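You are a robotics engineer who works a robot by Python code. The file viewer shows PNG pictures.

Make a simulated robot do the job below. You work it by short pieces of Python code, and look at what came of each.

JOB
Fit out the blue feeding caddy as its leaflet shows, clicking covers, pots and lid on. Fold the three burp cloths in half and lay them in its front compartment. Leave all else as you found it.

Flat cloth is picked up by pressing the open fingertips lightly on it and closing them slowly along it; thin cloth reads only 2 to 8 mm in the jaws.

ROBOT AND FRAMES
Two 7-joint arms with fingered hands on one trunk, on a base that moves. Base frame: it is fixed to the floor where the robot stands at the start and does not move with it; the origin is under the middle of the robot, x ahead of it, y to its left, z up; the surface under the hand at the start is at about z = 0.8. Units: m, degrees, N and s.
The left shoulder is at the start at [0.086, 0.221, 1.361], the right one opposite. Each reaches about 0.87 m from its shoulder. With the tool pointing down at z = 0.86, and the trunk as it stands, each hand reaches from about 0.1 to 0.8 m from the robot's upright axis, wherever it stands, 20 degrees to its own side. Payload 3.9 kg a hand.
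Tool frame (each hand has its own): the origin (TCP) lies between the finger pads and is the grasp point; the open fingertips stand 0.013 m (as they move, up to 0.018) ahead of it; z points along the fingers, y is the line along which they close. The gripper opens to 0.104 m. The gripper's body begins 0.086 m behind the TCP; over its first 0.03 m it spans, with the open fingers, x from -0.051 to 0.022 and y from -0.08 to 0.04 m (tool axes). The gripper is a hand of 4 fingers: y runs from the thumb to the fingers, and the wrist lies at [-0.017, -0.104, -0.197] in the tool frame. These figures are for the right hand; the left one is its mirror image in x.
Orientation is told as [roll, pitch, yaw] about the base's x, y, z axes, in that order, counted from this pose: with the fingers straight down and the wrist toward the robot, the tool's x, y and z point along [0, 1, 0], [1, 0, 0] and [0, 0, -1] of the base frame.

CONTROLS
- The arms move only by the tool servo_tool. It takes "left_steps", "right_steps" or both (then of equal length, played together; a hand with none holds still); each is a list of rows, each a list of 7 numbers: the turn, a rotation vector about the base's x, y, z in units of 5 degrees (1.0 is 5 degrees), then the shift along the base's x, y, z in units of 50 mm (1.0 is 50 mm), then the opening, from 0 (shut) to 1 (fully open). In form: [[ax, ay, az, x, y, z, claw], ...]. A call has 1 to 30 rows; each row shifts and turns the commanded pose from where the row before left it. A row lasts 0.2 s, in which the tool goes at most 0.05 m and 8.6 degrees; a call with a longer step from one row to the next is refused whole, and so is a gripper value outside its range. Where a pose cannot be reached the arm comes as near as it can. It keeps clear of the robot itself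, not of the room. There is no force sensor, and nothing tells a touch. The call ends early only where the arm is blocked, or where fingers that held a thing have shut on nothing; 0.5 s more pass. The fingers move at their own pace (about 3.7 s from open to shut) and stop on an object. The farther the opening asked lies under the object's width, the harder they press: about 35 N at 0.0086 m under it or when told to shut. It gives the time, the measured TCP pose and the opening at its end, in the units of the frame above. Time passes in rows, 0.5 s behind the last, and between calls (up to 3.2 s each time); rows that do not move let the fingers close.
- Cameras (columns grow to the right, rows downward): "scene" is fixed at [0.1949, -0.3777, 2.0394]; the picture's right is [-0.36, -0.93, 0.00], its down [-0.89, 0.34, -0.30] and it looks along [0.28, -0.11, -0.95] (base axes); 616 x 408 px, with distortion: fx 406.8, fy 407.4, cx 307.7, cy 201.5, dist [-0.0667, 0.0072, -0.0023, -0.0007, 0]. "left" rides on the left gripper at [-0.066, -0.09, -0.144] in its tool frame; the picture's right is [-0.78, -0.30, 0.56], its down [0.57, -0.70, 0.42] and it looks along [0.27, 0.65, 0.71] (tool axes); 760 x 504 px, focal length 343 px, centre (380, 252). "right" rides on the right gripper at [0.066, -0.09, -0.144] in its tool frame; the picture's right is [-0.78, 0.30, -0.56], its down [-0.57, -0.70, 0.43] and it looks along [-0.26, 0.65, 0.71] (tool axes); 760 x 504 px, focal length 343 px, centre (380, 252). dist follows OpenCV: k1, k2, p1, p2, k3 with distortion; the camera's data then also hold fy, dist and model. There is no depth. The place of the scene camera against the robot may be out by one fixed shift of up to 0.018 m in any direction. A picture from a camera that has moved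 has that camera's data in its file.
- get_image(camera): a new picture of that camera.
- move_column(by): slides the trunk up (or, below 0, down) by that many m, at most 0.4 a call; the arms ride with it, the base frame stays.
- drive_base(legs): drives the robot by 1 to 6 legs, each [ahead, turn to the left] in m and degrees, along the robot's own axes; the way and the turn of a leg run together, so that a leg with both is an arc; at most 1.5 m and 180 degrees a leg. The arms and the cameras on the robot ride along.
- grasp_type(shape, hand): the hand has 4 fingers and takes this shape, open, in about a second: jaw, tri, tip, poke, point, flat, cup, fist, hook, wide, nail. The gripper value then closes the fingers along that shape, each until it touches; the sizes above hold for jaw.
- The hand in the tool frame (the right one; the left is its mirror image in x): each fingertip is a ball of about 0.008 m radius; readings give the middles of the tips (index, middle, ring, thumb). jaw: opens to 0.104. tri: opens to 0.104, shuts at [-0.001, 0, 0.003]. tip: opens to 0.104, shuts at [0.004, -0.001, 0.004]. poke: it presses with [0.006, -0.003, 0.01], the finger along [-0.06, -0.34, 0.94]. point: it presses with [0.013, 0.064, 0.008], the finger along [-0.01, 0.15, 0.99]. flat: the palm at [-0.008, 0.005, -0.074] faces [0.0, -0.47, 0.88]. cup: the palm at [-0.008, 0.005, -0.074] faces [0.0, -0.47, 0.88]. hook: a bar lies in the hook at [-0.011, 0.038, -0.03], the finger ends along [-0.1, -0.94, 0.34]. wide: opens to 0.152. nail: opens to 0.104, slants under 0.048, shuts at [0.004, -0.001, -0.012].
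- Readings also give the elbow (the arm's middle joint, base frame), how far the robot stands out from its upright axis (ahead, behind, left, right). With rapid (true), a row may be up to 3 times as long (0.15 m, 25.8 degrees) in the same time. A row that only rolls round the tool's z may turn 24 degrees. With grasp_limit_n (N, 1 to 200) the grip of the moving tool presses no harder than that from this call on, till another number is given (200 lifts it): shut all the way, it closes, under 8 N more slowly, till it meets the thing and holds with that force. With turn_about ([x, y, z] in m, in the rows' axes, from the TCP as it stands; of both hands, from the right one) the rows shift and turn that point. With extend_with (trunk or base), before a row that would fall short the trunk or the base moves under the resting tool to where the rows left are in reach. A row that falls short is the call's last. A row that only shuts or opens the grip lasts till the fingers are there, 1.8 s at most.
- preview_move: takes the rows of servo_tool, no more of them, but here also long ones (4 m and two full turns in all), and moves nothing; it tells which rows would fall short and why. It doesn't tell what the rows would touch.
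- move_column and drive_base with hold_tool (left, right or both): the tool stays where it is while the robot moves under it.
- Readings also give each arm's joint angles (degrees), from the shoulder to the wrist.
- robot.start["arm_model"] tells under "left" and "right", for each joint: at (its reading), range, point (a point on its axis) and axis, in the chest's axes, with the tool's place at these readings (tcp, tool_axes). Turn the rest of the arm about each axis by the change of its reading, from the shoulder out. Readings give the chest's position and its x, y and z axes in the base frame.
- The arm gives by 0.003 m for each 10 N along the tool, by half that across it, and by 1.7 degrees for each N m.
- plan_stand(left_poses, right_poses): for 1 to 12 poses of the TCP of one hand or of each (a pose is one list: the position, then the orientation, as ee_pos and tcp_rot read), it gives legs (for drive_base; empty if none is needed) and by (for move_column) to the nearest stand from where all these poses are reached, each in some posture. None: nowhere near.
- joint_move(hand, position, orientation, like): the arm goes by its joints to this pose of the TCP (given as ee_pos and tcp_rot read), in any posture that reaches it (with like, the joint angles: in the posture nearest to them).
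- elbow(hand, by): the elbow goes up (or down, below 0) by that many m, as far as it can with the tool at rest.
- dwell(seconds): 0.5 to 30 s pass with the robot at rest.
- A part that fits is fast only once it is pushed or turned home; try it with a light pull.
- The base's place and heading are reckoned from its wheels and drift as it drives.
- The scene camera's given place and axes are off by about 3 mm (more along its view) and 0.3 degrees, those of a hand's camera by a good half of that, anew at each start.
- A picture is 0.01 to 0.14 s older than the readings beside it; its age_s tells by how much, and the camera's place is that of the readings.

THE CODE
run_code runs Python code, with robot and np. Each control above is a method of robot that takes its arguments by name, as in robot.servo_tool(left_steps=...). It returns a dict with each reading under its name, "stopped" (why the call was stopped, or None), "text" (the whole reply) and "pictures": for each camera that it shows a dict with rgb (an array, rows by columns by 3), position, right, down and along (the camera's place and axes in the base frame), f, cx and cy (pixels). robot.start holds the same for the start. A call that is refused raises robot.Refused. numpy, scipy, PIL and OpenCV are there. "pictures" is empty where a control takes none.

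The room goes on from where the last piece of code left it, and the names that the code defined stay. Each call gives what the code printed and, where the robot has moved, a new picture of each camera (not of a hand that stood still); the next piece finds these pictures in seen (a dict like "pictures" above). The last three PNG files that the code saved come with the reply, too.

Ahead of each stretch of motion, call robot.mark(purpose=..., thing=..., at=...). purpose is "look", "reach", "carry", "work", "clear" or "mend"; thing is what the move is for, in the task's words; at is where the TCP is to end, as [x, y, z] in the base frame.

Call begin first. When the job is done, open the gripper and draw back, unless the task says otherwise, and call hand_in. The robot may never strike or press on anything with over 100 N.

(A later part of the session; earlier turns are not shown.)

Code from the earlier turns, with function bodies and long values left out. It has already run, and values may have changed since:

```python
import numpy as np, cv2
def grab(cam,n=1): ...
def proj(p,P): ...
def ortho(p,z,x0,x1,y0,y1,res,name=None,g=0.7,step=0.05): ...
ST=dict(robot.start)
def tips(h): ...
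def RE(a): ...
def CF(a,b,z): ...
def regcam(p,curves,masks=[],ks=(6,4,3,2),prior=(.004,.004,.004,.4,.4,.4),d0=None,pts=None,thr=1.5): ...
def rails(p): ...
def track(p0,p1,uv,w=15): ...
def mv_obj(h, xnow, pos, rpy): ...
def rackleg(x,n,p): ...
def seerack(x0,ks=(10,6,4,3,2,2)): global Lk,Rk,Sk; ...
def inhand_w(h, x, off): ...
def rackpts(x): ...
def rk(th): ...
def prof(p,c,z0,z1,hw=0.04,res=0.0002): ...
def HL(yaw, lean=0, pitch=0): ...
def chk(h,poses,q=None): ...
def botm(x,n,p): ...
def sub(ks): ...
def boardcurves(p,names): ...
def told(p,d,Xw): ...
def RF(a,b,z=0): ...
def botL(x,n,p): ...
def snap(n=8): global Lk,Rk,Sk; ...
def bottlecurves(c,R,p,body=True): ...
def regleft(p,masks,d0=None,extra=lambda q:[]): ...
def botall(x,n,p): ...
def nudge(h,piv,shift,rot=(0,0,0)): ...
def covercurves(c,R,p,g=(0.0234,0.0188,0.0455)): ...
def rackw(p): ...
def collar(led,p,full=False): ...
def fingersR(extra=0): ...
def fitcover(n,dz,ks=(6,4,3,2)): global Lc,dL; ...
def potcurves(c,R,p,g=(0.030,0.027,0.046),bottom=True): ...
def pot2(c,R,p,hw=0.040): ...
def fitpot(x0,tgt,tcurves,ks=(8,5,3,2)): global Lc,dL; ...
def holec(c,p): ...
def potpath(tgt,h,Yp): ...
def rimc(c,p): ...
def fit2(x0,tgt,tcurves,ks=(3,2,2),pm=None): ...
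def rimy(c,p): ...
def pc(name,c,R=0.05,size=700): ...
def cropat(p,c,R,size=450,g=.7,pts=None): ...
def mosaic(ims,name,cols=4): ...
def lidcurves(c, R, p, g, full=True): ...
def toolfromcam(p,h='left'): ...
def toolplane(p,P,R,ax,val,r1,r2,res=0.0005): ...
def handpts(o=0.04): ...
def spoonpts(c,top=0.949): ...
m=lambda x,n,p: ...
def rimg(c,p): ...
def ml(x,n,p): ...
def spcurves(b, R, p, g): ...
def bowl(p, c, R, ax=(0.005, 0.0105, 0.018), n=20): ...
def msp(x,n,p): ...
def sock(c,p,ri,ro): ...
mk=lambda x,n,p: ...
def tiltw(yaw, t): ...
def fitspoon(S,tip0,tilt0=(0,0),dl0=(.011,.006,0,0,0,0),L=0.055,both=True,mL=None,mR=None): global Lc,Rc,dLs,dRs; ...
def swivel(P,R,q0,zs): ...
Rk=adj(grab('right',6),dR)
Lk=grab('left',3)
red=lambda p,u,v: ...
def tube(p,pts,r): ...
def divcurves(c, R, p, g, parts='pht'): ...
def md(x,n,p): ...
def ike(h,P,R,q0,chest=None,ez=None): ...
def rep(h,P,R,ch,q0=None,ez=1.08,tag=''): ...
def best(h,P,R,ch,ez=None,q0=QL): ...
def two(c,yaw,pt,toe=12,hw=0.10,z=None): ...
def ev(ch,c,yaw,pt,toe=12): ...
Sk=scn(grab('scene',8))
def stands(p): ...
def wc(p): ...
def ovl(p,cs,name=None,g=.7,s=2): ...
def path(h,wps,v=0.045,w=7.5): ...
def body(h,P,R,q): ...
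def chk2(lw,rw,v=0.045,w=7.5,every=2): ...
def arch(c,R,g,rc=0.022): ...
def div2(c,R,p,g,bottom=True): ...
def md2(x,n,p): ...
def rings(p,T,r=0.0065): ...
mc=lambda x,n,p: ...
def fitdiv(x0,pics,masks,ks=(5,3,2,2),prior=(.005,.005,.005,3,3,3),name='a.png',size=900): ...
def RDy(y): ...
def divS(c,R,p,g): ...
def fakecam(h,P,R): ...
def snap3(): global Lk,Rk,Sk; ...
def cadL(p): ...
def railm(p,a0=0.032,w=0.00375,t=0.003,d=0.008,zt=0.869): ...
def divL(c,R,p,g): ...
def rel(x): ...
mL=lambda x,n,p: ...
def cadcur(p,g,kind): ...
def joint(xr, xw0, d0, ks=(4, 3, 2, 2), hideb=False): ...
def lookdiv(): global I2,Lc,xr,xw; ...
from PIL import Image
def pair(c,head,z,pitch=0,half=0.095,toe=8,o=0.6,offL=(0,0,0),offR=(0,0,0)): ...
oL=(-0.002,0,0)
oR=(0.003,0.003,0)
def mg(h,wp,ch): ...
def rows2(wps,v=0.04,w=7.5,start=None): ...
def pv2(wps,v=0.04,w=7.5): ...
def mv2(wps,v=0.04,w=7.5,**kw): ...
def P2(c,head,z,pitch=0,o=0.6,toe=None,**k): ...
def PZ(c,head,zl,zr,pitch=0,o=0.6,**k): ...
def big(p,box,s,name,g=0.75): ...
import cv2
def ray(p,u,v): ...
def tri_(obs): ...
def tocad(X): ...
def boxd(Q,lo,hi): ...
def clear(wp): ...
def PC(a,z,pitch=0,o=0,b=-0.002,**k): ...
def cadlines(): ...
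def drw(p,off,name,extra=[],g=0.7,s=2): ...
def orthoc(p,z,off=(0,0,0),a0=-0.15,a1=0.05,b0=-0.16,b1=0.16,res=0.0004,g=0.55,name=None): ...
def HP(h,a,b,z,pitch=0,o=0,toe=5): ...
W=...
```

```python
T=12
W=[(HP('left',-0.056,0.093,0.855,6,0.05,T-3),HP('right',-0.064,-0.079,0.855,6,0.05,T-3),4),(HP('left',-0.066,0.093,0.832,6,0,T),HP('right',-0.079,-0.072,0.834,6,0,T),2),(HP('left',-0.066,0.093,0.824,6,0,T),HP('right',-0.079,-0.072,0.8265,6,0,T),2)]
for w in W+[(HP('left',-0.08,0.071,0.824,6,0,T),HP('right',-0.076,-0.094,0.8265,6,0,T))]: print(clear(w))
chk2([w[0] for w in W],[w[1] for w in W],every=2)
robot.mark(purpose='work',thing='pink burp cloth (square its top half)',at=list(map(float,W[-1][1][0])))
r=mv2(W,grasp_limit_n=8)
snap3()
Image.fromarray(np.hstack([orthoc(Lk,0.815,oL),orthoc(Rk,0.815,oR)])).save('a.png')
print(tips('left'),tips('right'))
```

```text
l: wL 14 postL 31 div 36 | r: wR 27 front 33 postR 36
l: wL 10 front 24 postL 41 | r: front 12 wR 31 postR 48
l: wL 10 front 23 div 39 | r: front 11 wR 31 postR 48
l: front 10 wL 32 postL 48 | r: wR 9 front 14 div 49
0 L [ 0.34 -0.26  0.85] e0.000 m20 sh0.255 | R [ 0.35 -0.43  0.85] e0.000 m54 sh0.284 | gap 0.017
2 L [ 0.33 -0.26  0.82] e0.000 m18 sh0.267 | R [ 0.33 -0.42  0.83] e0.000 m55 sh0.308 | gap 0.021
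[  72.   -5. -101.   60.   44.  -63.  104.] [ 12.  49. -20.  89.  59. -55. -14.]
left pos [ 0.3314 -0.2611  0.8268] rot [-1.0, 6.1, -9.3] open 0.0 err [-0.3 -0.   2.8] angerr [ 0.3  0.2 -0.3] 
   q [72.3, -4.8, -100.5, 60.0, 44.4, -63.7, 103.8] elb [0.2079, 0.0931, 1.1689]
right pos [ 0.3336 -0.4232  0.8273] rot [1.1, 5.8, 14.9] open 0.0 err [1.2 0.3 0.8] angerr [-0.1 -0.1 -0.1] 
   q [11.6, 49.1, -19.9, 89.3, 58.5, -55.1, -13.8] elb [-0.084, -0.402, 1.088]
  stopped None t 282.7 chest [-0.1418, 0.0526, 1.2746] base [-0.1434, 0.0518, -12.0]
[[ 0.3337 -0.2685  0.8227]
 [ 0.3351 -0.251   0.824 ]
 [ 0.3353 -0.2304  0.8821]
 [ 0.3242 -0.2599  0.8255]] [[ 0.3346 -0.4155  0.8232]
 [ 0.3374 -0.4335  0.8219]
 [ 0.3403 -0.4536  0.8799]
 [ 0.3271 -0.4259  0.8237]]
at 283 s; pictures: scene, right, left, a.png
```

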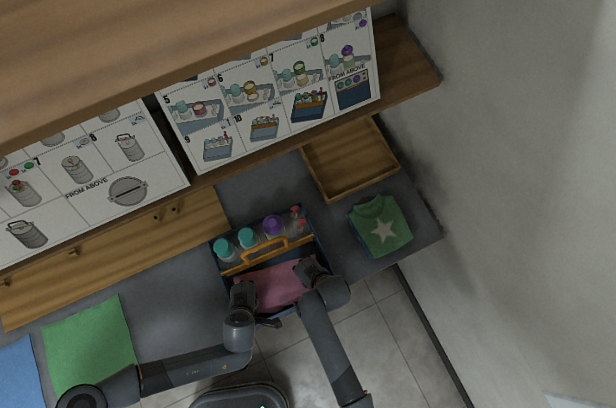

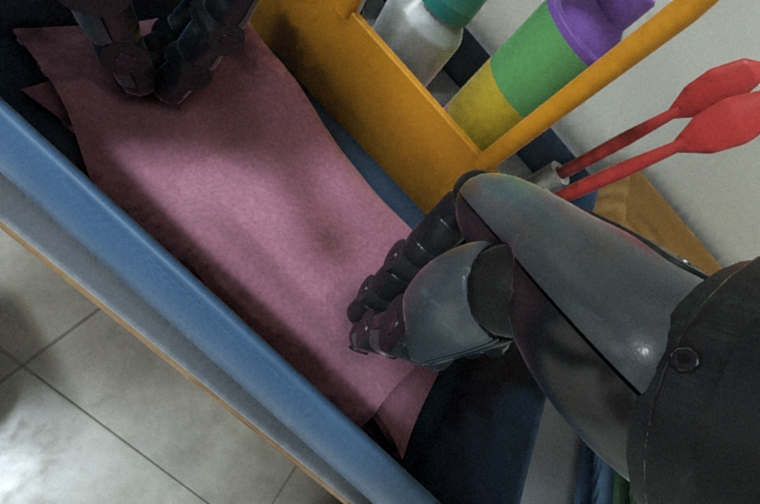

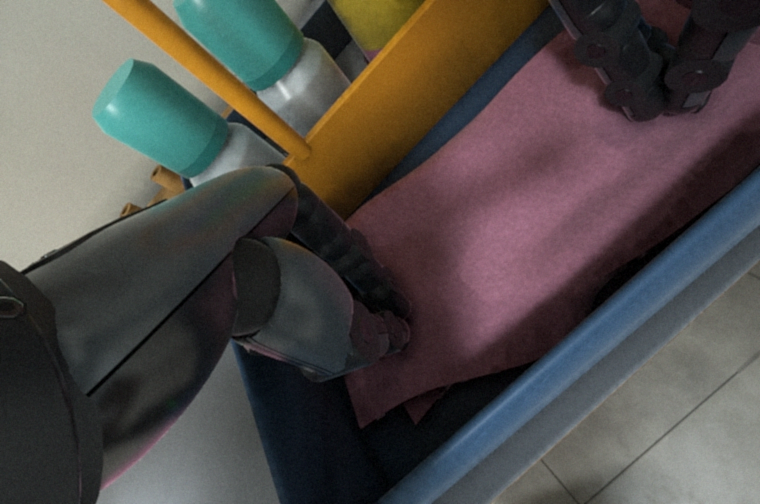

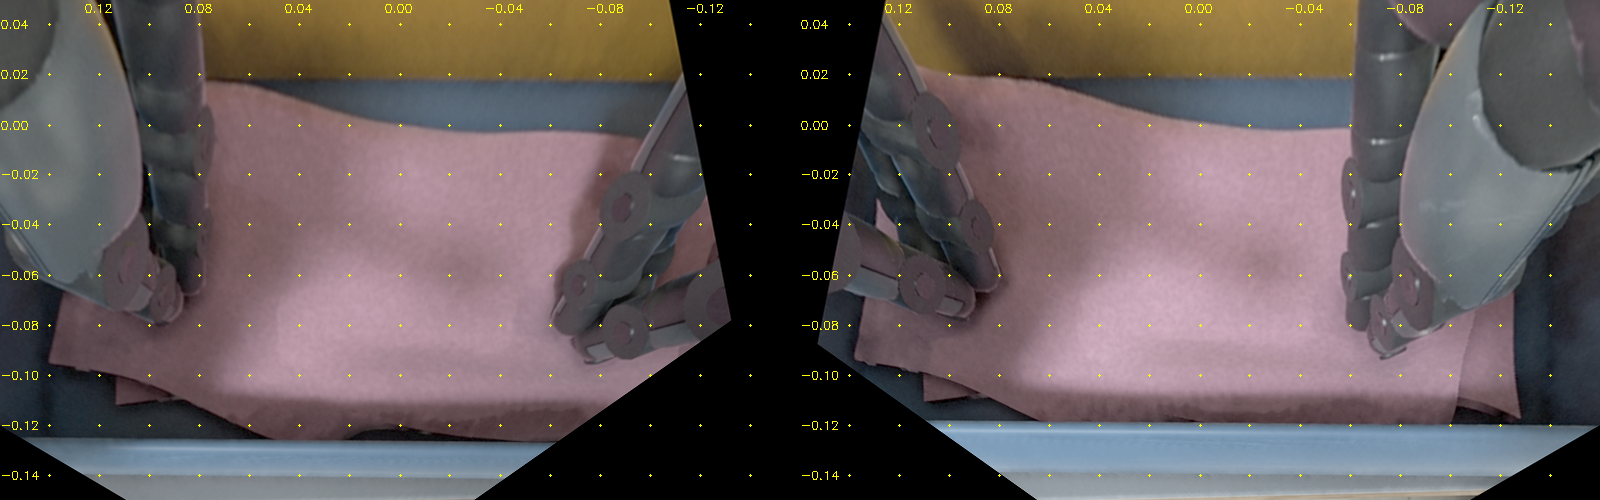

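```python
W=[(HP('left',-0.066,0.093,0.821,6,0,T),HP('right',-0.079,-0.072,0.8262,6,0,T),1),(HP('left',-0.073,0.082,0.821,6,0,T),HP('right',-0.077,-0.083,0.8262,6,0,T),3)]
r=mv2(W)
snap3()
Image.fromarray(np.hstack([orthoc(Lk,0.815,oL),orthoc(Rk,0.815,oR)])).save('a.png')
print(tips('left'),tips('right'))
```

```text
left pos [ 0.3249 -0.2726  0.8242] rot [-1.0, 6.0, -9.3] open 0.0 err [-0.4 -0.2  3.2] angerr [ 0.3  0.1 -0.3] 
   q [71.9, -8.1, -100.6, 55.8, 44.8, -63.3, 103.0] elb [0.196, 0.0809, 1.165]
right pos [ 0.3358 -0.4331  0.8267] rot [1.2, 5.9, 14.8] open 0.0 err [0.9 1.3 0.5] angerr [-0.1  0.  -0.3] 
   q [12.7, 49.2, -19.7, 87.0, 60.0, -55.1, -15.8] elb [-0.0791, -0.4032, 1.0901]
  stopped None t 284.1 chest [-0.1419, 0.0529, 1.2746] base [-0.1434, 0.0518, -12.0]
[[ 0.3256 -0.2795  0.8209]
 [ 0.3274 -0.2623  0.8211]
 [ 0.3315 -0.2423  0.8873]
 [ 0.3177 -0.2714  0.8229]] [[ 0.3368 -0.4254  0.8226]
 [ 0.337  -0.4444  0.8228]
 [ 0.3461 -0.4637  0.8908]
 [ 0.33   -0.4356  0.8228]]
at 284 s; pictures: scene, right, left, a.png
```

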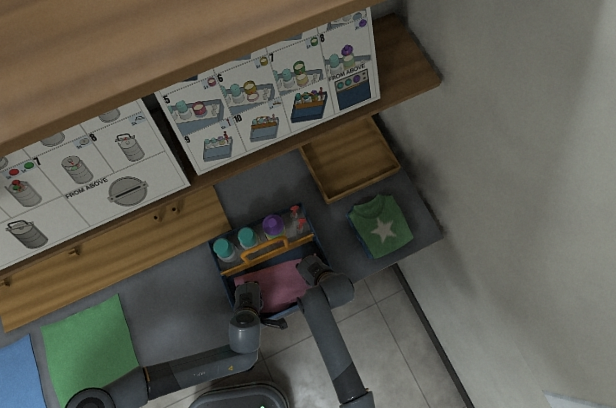

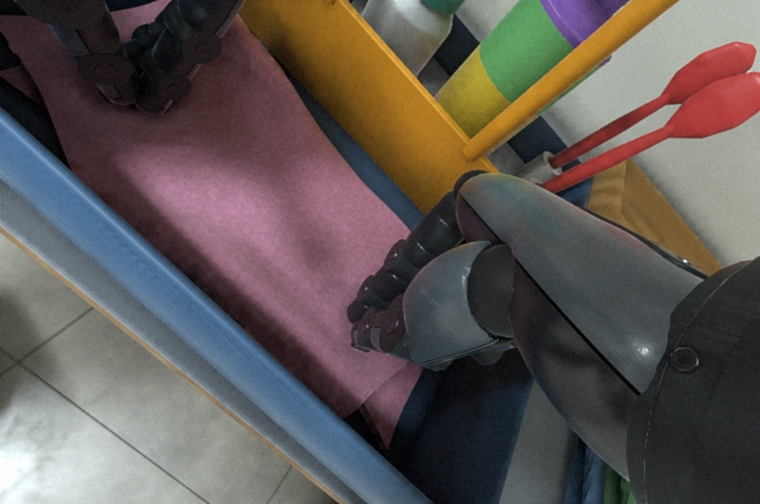

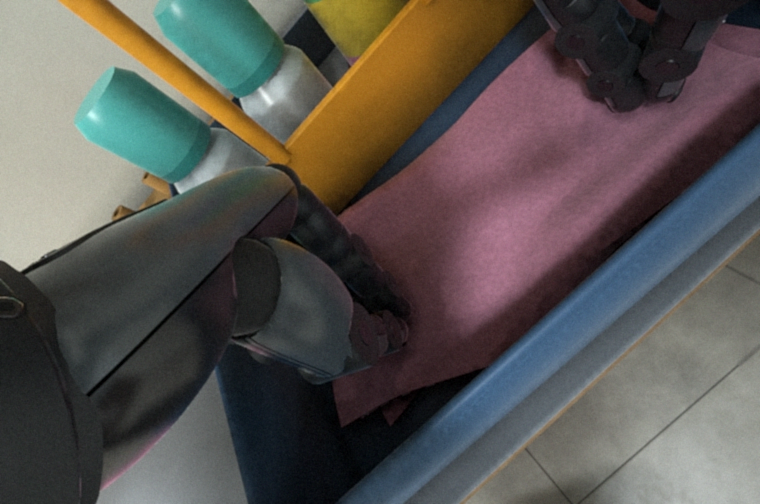

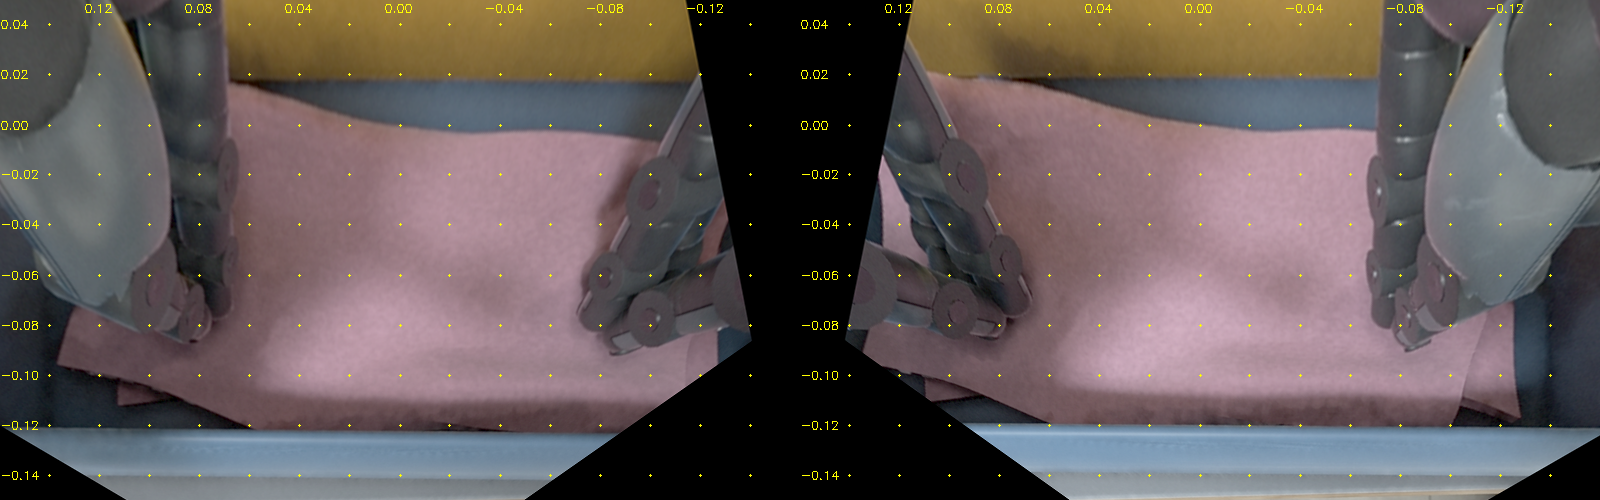

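```python
W=[(HP('left',-0.073,0.082,0.8185,6,0,T),HP('right',-0.077,-0.083,0.8242,6,0,T),2),(HP('left',-0.079,0.071,0.8185,6,0,T),HP('right',-0.075,-0.094,0.8242,6,0,T),4)]
for w in W: print(clear(w))
r=mv2(W)
snap3()
Image.fromarray(np.hstack([orthoc(Lk,0.815,oL),orthoc(Rk,0.815,oR)])).save('a.png')
print(tips('left'),tips('right'))
```

```text
l: front 15 wL 21 div 44 | r: front 13 wR 20 postR 48
l: front 9 wL 32 postL 47 | r: wR 9 front 15 div 47
left pos [ 0.3198 -0.2825  0.8225] rot [-1.1, 6.0, -9.3] open 0.0 err [-0.1  1.2  4. ] angerr [ 0.2  0.1 -0.3] 
   q [71.6, -11.4, -100.6, 51.6, 45.5, -62.8, 102.0] elb [0.1849, 0.07, 1.162]
right pos [ 0.3383 -0.4423  0.8256] rot [1.2, 5.8, 14.9] open 0.0 err [0.8 3.  1.4] angerr [-0.  -0.1 -0.2] 
   q [13.9, 49.1, -19.6, 84.5, 61.6, -55.0, -17.9] elb [-0.0738, -0.4029, 1.0921]
  stopped None t 285.7 chest [-0.1424, 0.0539, 1.2744] base [-0.1434, 0.0518, -12.0]
[[ 0.3205 -0.2894  0.8192]
 [ 0.3223 -0.2722  0.8194]
 [ 0.3264 -0.2521  0.8856]
 [ 0.3126 -0.2813  0.8212]] [[ 0.3393 -0.4346  0.8215]
 [ 0.3395 -0.4536  0.8217]
 [ 0.3485 -0.473   0.8897]
 [ 0.3325 -0.4448  0.8217]]
at 286 s; pictures: scene, right, left, a.png
```

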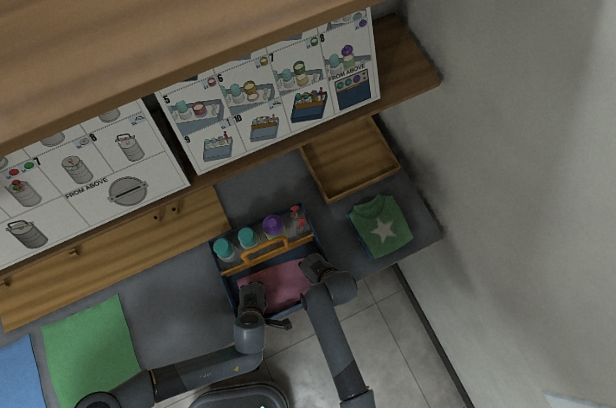

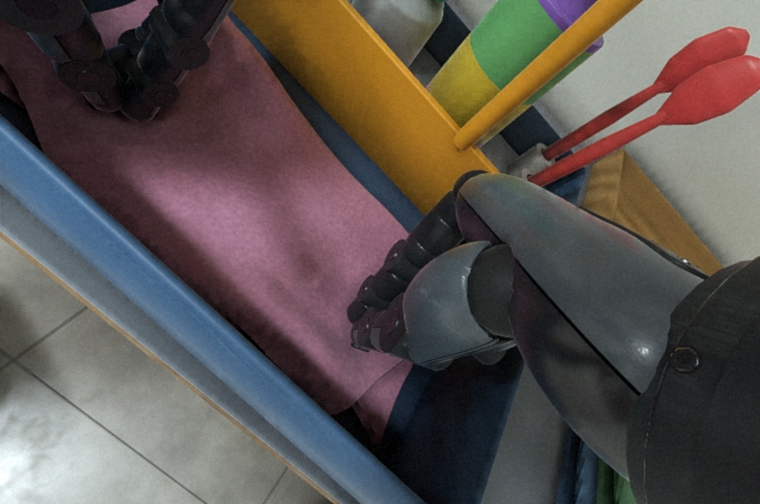

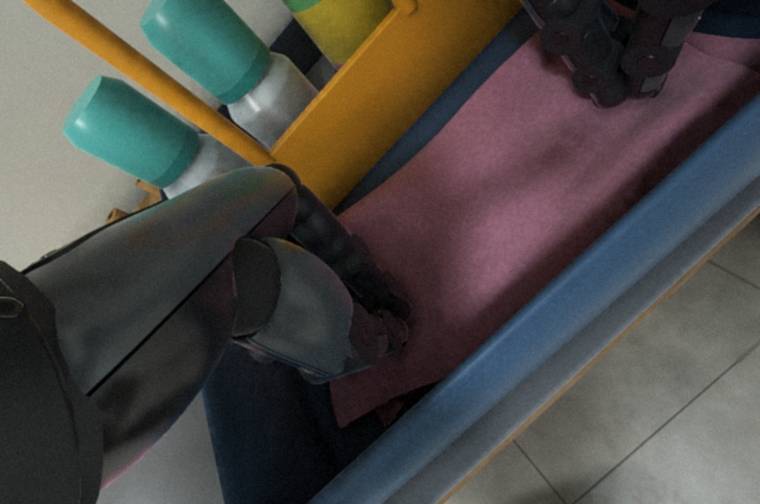

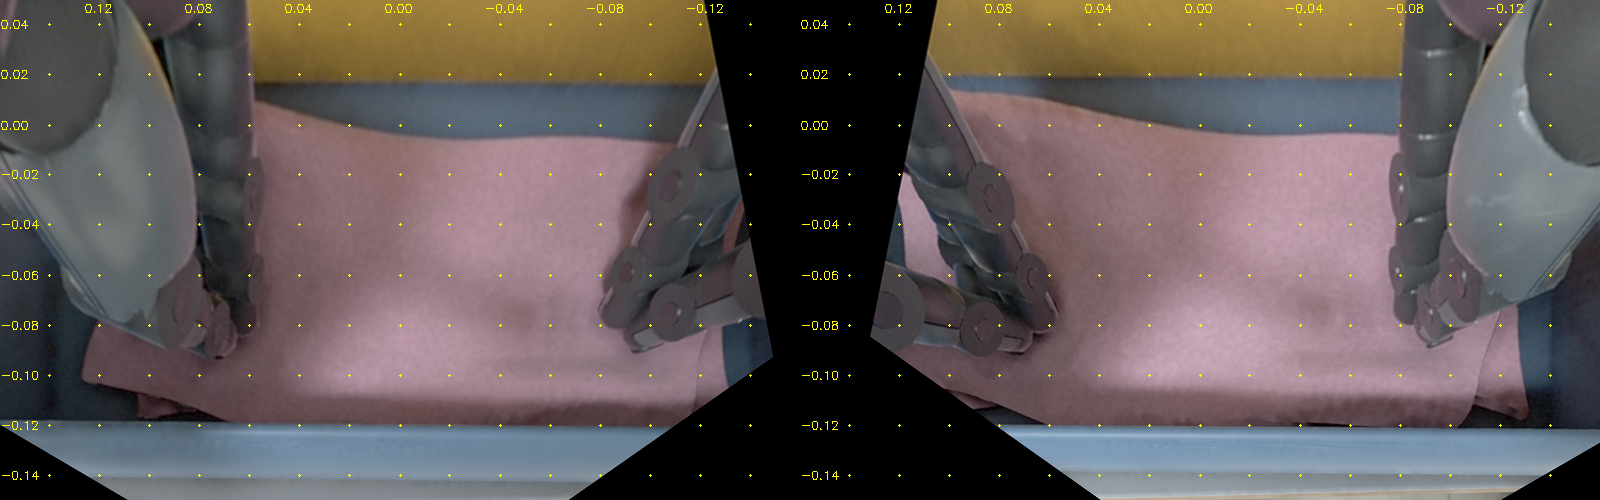

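```python
cg=(0.3598,0.2295);hg=3.5
W=[(HP('left',-0.074,0.080,0.85,4,0.05,T-2),HP('right',-0.074,-0.092,0.855,4,0.05,T-2),1),(*PC(-0.07,0.91,0,0.15,b=0.01),2),(*P2((0.34,-0.08),3.5,0.92,0,0.4),6),(*P2((0.355,0.17),hg,0.87,0,0.46),6),(*P2(cg,hg,0.835,0,0.46),3)]
for w in W[:2]: print(clear(w))
pv2(W,v=0.045)
chk2([w[0] for w in W],[w[1] for w in W],every=2)
```

```text
l: front 21 wL 25 postL 48 | r: wR 16 front 24 postR 51
l: wL 37 front 50 postL 54 | r: postR 49 front 50 wR 52
18 rows
every row is in reach
left fingertips at the last pose, as now bent (base frame): [[0.354, 0.317, 0.834], [0.353, 0.335, 0.835], [0.347, 0.354, 0.902], [0.344, 0.324, 0.836]]
right fingertips at the last pose, as now bent (base frame): [[0.371, 0.145, 0.831], [0.37, 0.127, 0.831], [0.369, 0.108, 0.899], [0.363, 0.136, 0.831]]
0 L [ 0.32 -0.27  0.85] e0.000 m16 sh0.271 | R [ 0.34 -0.44  0.85] e0.000 m54 sh0.297 | gap 0.021
2 L [ 0.33 -0.25  0.91] e0.000 m24 sh0.236 | R [ 0.34 -0.44  0.91] e0.000 m44 sh0.295 | gap 0.022
4 L [ 0.33 -0.16  0.91] e0.000 m32 sh0.194 | R [ 0.34 -0.35  0.91] e0.000 m34 sh0.283 | gap 0.022
6 L [ 0.33 -0.07  0.92] e0.000 m29 sh0.179 | R [ 0.35 -0.26  0.92] e0.000 m28 sh0.271 | gap 0.022
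8 L [0.33 0.01 0.92] e0.000 m17 sh0.188 | R [ 0.35 -0.17  0.92] e0.000 m26 sh0.259 | gap 0.022
10 L [0.34 0.1  0.9 ] e0.000 m12 sh0.220 | R [ 0.35 -0.09  0.9 ] e0.000 m31 sh0.254 | gap 0.022
12 L [0.34 0.18 0.89] e0.000 m12 sh0.249 | R [ 0.36 -0.01  0.89] e0.000 m37 sh0.250 | gap 0.022
14 L [0.35 0.26 0.87] e0.000 m16 sh0.247 | R [0.36 0.08 0.87] e0.000 m26 sh0.248 | gap 0.022
16 L [0.35 0.32 0.84] e0.000 m26 sh0.260 | R [0.37 0.14 0.84] e0.000 m18 sh0.260 | gap 0.022
[  52.   94. -113.  118.  -14.  -34.  125.] [ 27.  -5. -63.  75.  -8. -67.  54.]
at 286 s; pictures: scene
```

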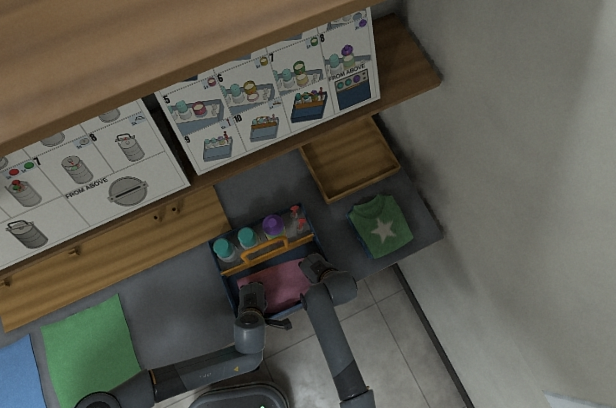

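```python
robot.mark(purpose='reach',thing='green burp cloth',at=list(map(float,W[-1][1][0])))
r=mv2(W,v=0.045,grasp_limit_n=25)
snap3()
print(tips('left'),tips('right'))
a=ortho(Lk,0.807,0.22,0.55,0.05,0.42,0.0005);b=ortho(Rk,0.807,0.22,0.55,0.05,0.42,0.0005)
Image.fromarray(np.hstack([np.array(a),np.array(b)])).save('a.png')
orthoc(Sk,0.815,name='b.png',a1=0.14)
c_=ortho(Sk,0.807,0.20,0.55,0.05,0.45,0.0005,'c.png')
```

```text
left pos [0.3512 0.3237 0.8381] rot [-0.1, 0.2, -1.8] open 0.0462 err [-0.8 -0.6  3.1] angerr [-0.1  0.2 -0.3] 
   q [53.4, 95.0, -114.6, 118.2, -14.5, -33.0, 124.9] elb [0.1109, 0.513, 1.3051]
right pos [0.3693 0.1373 0.8352] rot [0.2, 0.2, 8.4] open 0.047 err [ 0.7 -0.4  0.2] angerr [ 0.2  0.2 -0.1] 
   q [32.6, -1.9, -67.7, 76.4, -2.5, -67.8, 60.3] elb [0.0499, -0.1639, 1.0349]
  stopped None t 289.9 chest [-0.1415, 0.0516, 1.2742] base [-0.1434, 0.0518, -12.0]
[[0.3831 0.3127 0.8342]
 [0.3824 0.3344 0.8331]
 [0.3447 0.3542 0.8924]
 [0.319  0.3241 0.8356]] [[0.3995 0.1525 0.8308]
 [0.4016 0.131  0.8314]
 [0.3673 0.1066 0.8892]
 [0.3379 0.1325 0.8321]]
at 290 s; pictures: scene, right, left, a.png, b.png, c.png
```

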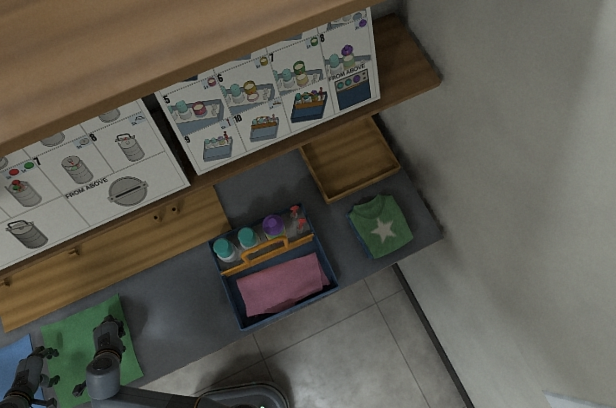

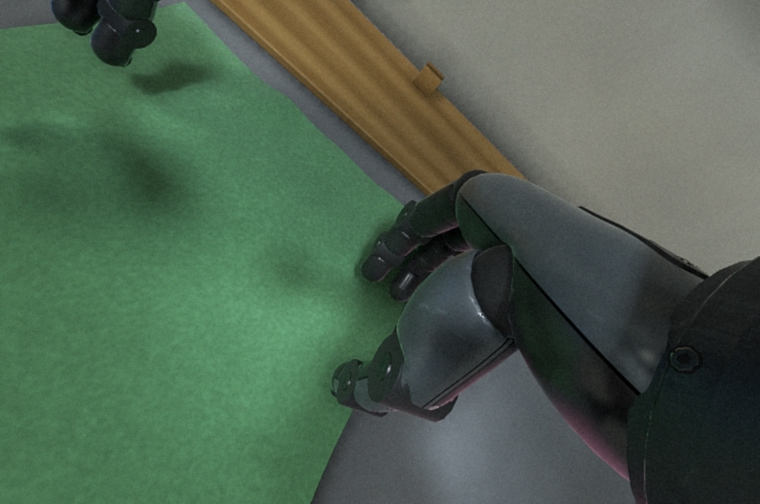

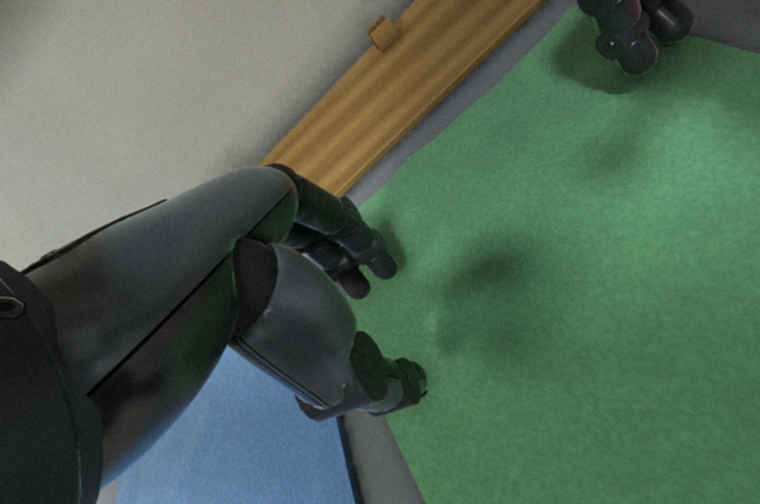

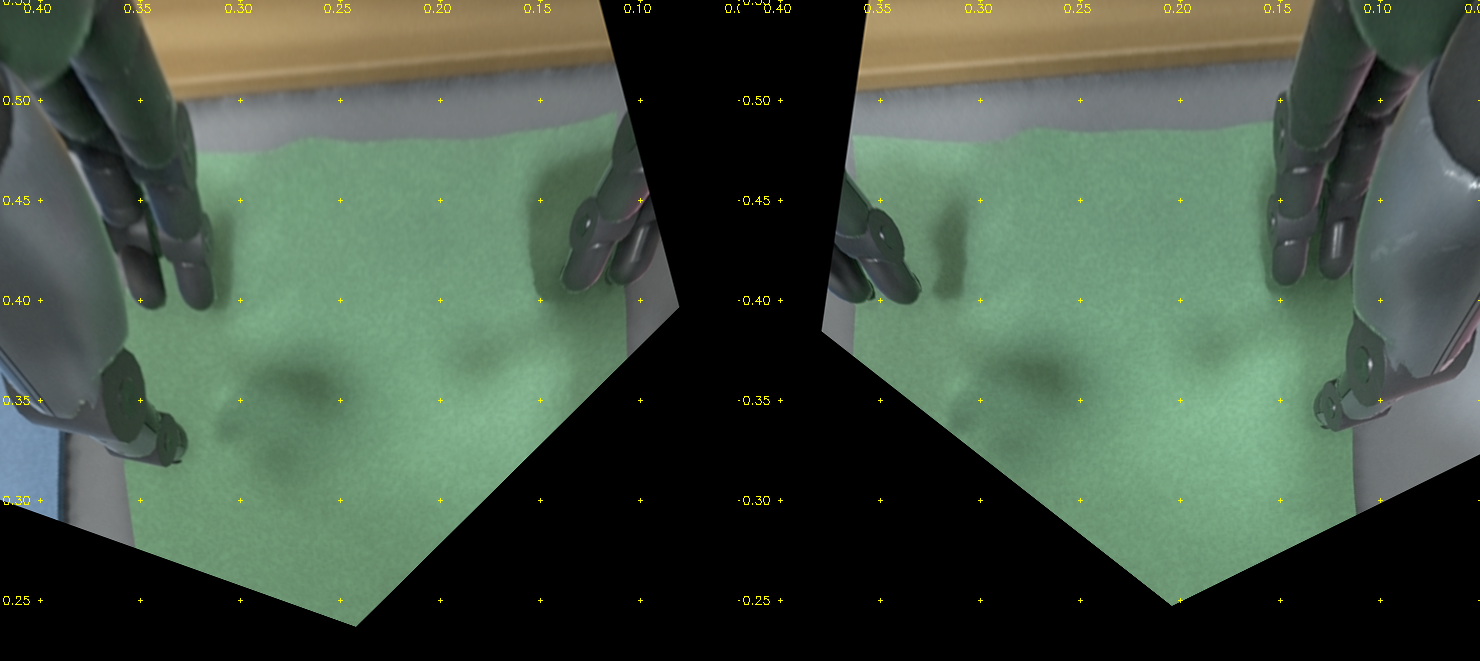

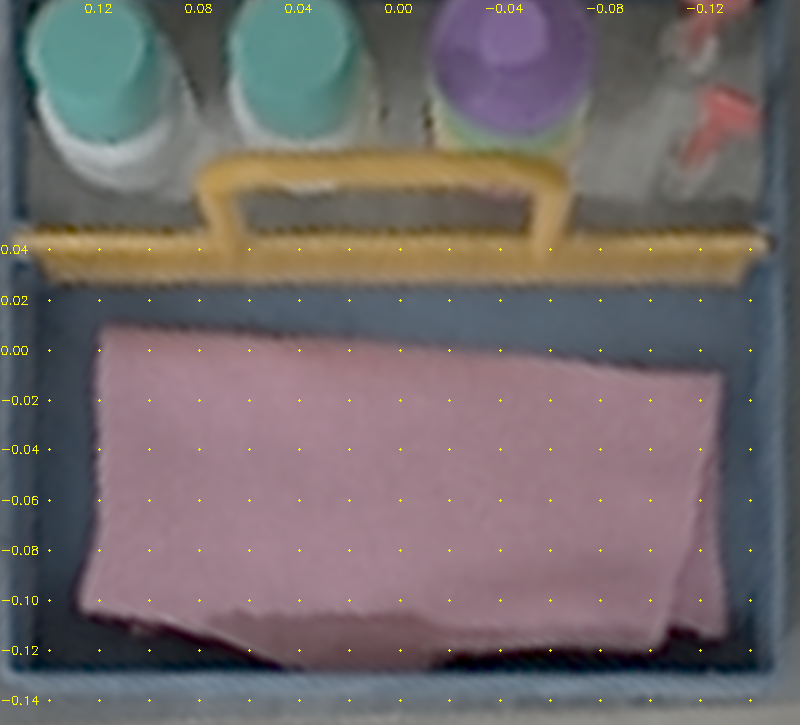

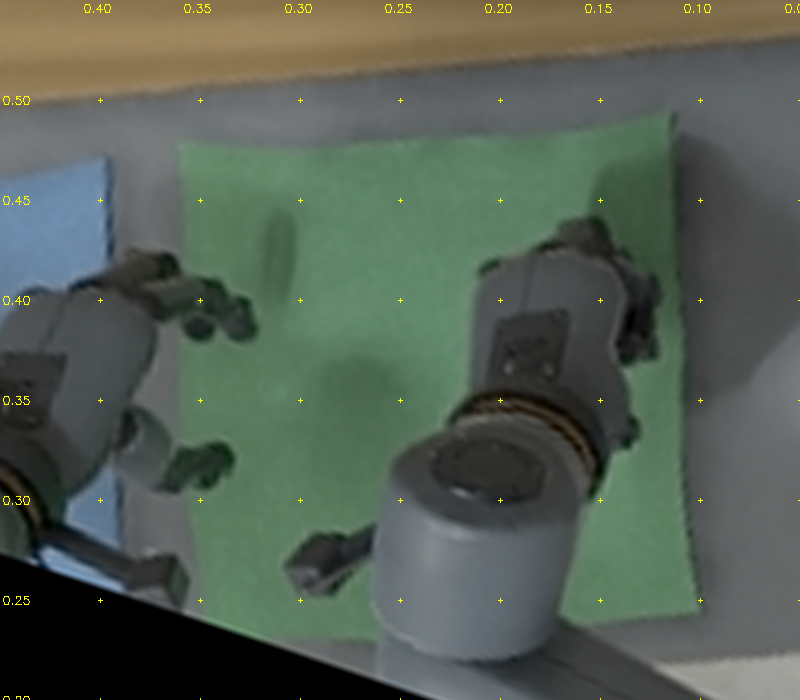

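```python
def PG(c,head,zl,zr,o,pl=-1.0,pr=-0.5,dxl=0,dxr=0):
    l=P2(c,head,zl,pl,o)[0];r_=P2(c,head,zr,pr,o)[1]
    return (l[0]+[dxl,0,0],l[1],o),(r_[0]+[dxr,0,0],r_[1],o)
robot.mark(purpose='reach',thing='green burp cloth',at=[0.369,0.138,0.8175])
r=mv2([(*PG(cg,hg,0.819,0.823,0.46,dxl=0.001,dxr=-0.001),1),(*PG(cg,hg,0.812,0.8175,0.46,dxl=0.001,dxr=-0.001),2)])
print(tips('left'),tips('right'))
```

```text
left pos [0.3527 0.3245 0.8151] rot [0.1, -0.9, -1.8] open 0.0464 err [-0.3  0.2  3.1] angerr [ 0.   0.1 -0.3] 
   q [50.1, 91.2, -113.4, 113.9, -19.2, -33.9, 129.9] elb [0.121, 0.509, 1.287]
right pos [0.3683 0.1383 0.8184] rot [-0.1, -0.3, 8.4] open 0.0473 err [0.7 0.6 0.9] angerr [-0.1  0.2 -0.1] 
   q [35.1, -0.4, -71.9, 74.6, -0.9, -65.4, 65.0] elb [0.0579, -0.171, 1.0403]
  stopped None t 291.0 chest [-0.1419, 0.0526, 1.2733] base [-0.1434, 0.0518, -12.0]
[[0.3846 0.3135 0.8118]
 [0.384  0.3352 0.8107]
 [0.3452 0.3549 0.8693]
 [0.3203 0.3264 0.8115]] [[0.3985 0.1535 0.8142]
 [0.4006 0.1319 0.8149]
 [0.3657 0.1078 0.8725]
 [0.3369 0.1335 0.815 ]]
at 291 s; pictures: scene, right, left
```

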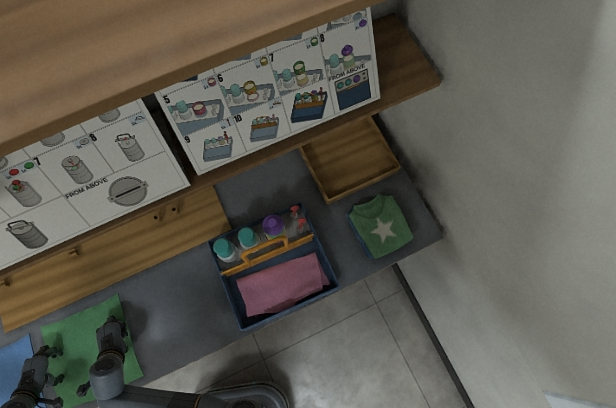

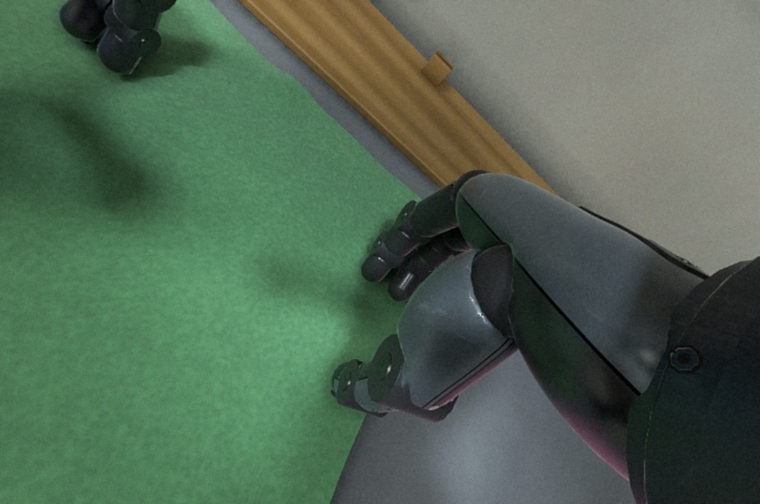

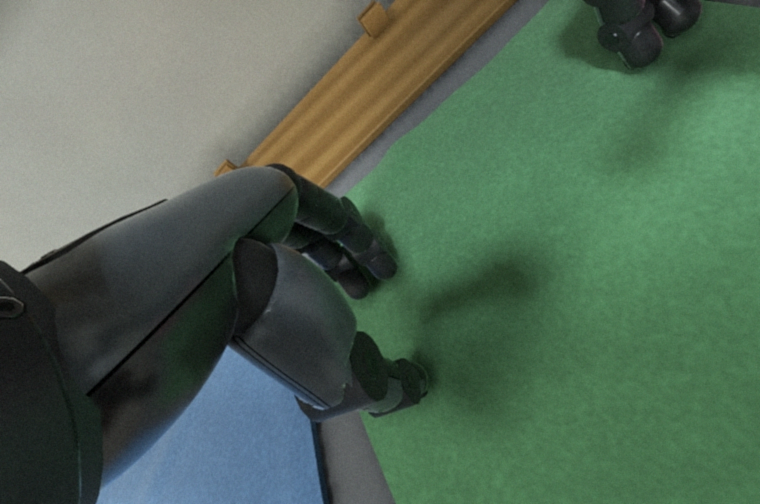

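```python
r=mv2([(*PG(cg,hg,0.809,0.8165,0.46,dxl=0.001,dxr=-0.001),1)])
print(tips('left'),tips('right'))
```

```text
left pos [0.3527 0.3243 0.8137] rot [0.1, -0.9, -1.8] open 0.047 err [-0.3 -0.   4.7] angerr [ 0.   0.1 -0.3] 
   q [51.2, 90.3, -115.0, 112.9, -20.1, -33.9, 131.3] elb [0.1241, 0.5071, 1.2881]
right pos [0.368  0.1379 0.8183] rot [-0.1, -0.4, 8.5] open 0.0475 err [0.4 0.2 1.8] angerr [-0.1  0.1 -0. ] 
   q [34.9, -0.4, -72.1, 74.2, -1.2, -64.8, 65.2] elb [0.058, -0.1708, 1.0418]
  stopped None t 291.7 chest [-0.1424, 0.0524, 1.2761] base [-0.1434, 0.0518, -12.0]
[[0.3846 0.3133 0.8104]
 [0.384  0.335  0.8093]
 [0.3452 0.3547 0.8679]
 [0.3213 0.325  0.8103]] [[0.3982 0.1531 0.8142]
 [0.4023 0.1308 0.8152]
 [0.3654 0.1074 0.8724]
 [0.3366 0.133  0.8149]]
at 292 s; pictures: scene
```

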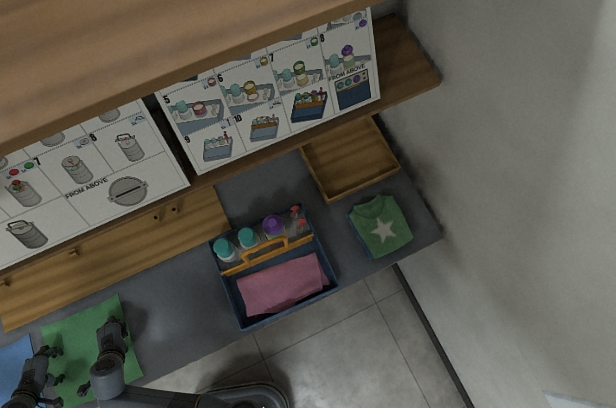

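```python
robot.mark(purpose='work',thing='green burp cloth',at=[0.368,0.138,0.8165])
r=mv2([(*PG(cg,hg,0.8088,0.8163,0.0,dxl=0.001,dxr=-0.001),11),(None,None,2)],grasp_limit_n=25)
print(tips('left'),tips('right'))
snap3()
a=ortho(Lk,0.807,0.22,0.55,0.05,0.42,0.0005);b=ortho(Rk,0.807,0.22,0.55,0.05,0.42,0.0005)
Image.fromarray(np.hstack([np.array(a),np.array(b)])).save('a.png')
c_=ortho(Sk,0.807,0.20,0.55,0.05,0.45,0.0005,'c.png')
```

```text
left pos [0.3524 0.3233 0.8131] rot [0.0, -1.0, -1.8] open 0.0036 err [-0.6 -1.   4.3] angerr [-0.1 -0.  -0.3] 
   q [51.1, 90.2, -114.9, 113.0, -20.2, -34.0, 131.5] elb [0.124, 0.5069, 1.287]
right pos [0.3684 0.1383 0.8187] rot [0.0, -0.5, 8.5] open 0.0048 err [0.8 0.6 2.4] angerr [0. 0. 0.] 
   q [34.9, -0.4, -72.1, 74.2, -1.3, -64.8, 65.2] elb [0.058, -0.1708, 1.0418]
  stopped None t 296.0 chest [-0.1422, 0.0523, 1.2759] base [-0.1434, 0.0518, -12.0]
[[0.3602 0.3153 0.8102]
 [0.3614 0.3342 0.8102]
 [0.3481 0.3536 0.8774]
 [0.3541 0.3219 0.813 ]] [[0.379  0.1485 0.815 ]
 [0.3783 0.1288 0.8164]
 [0.3669 0.1079 0.8832]
 [0.3653 0.1382 0.8189]]
at 296 s; pictures: scene, right, left, a.png, c.png
```

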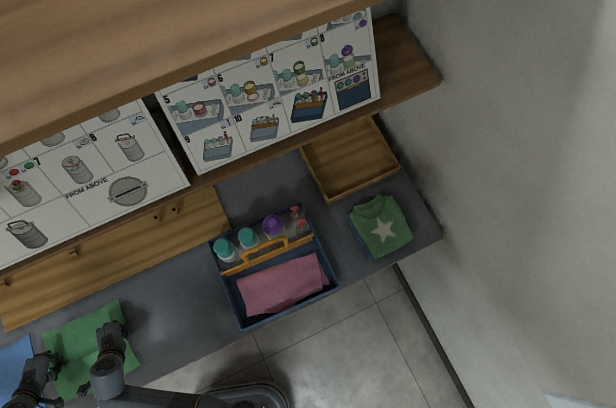

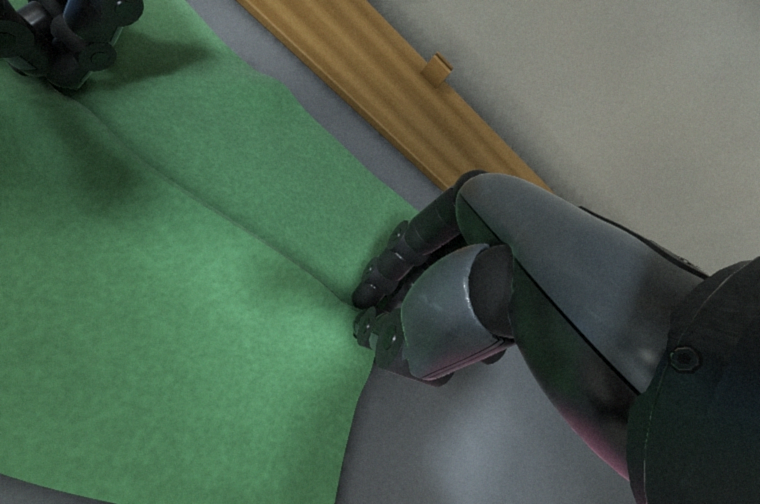

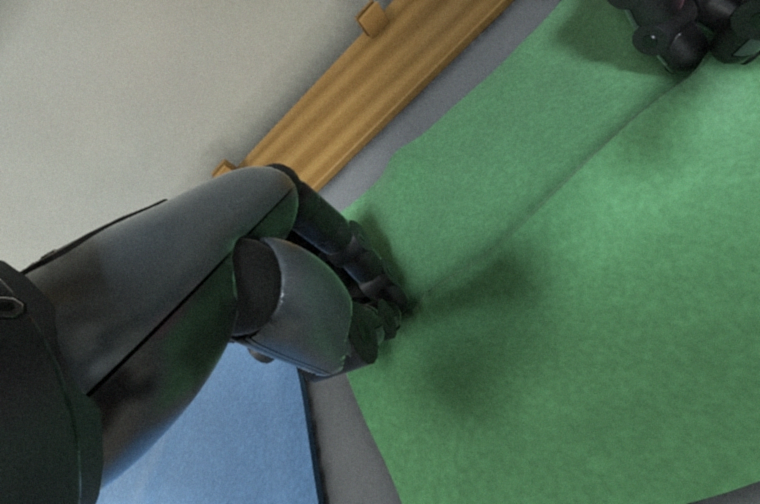

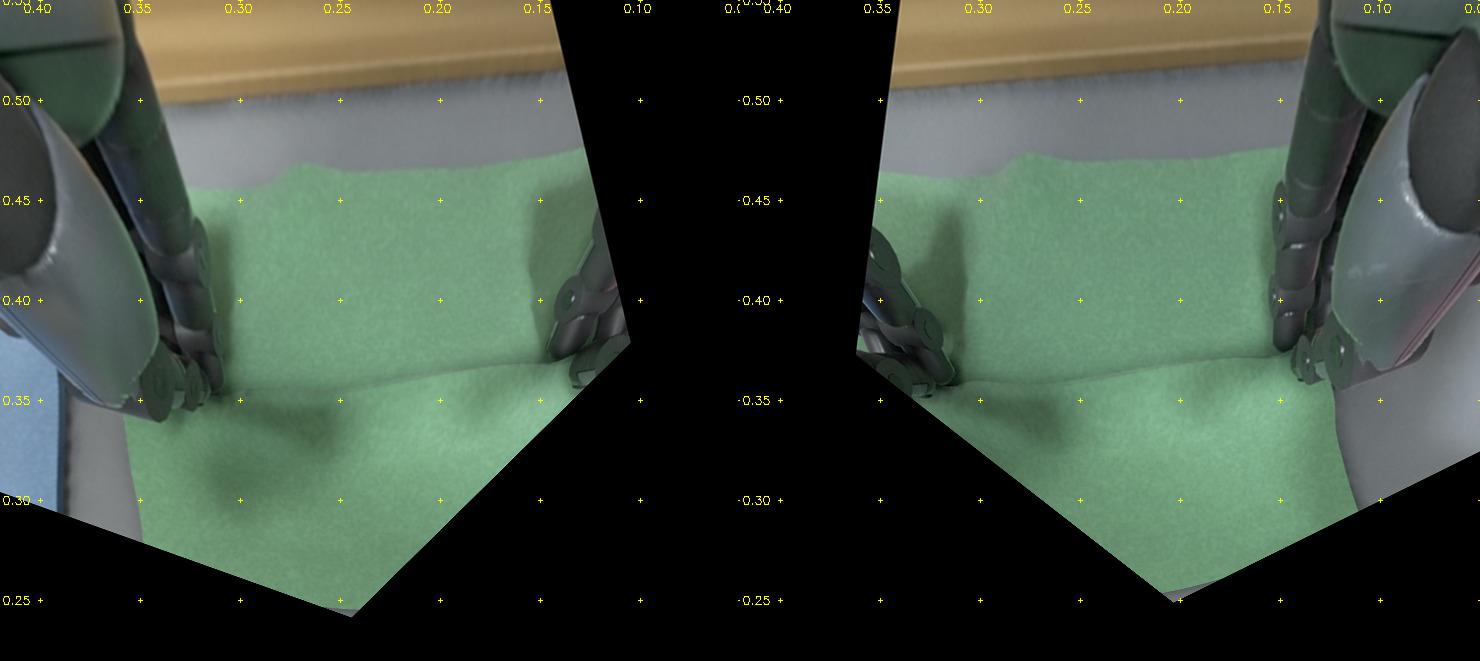

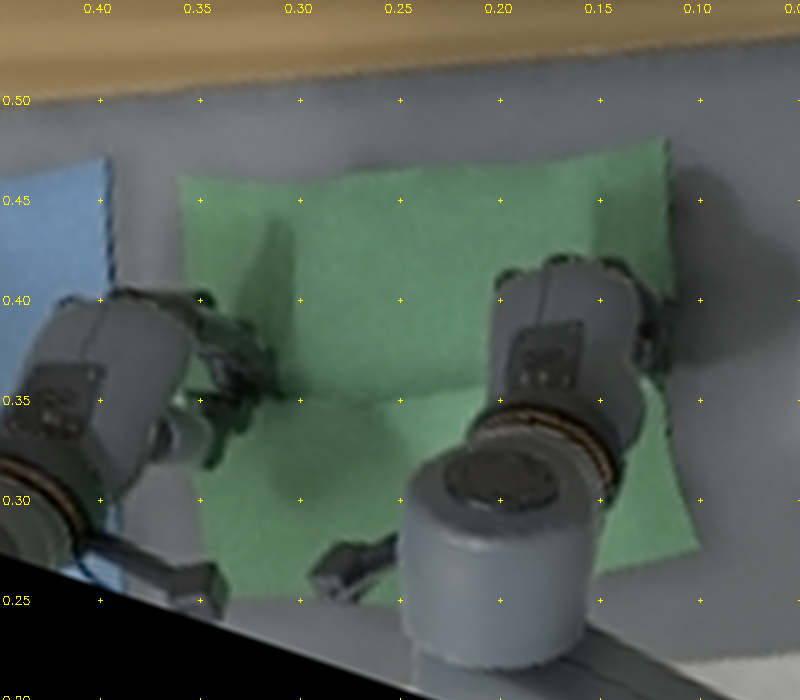

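```python
Lk=grab('left',4);Rk=grab('right',4)
big(Lk,(320,220,500,400),6,'a.png',g=0.55);big(Rk,(0,0,200,160),6,'b.png',g=0.55)
im1=Image.fromarray((255*(Lk['rgb']/255.)**0.55).astype(np.uint8)).crop((600,0,760,160)).resize((800,800),Image.BICUBIC)
im2=Image.fromarray((255*(Rk['rgb']/255.)**0.55).astype(np.uint8)).crop((280,240,440,400)).resize((800,800),Image.BICUBIC)
Image.fromarray(np.hstack([np.array(im1),np.array(im2)])).save('c.png')
print(ST['left_fingertips'],ST['right_fingertips'])
```

```text
[[-0.0078, 0.008, 0.003], [0.0112, 0.0086, 0.0031], [0.0302, -0.0041, -0.0644], [-0.0013, 0.0017, 0.0001]] [[0.0085, 0.012, 0.0038], [-0.0109, 0.0084, 0.0024], [-0.0298, -0.0054, -0.0645], [0.0004, -0.0031, -0.0002]]
at 296 s; pictures: a.png, b.png, c.png
```

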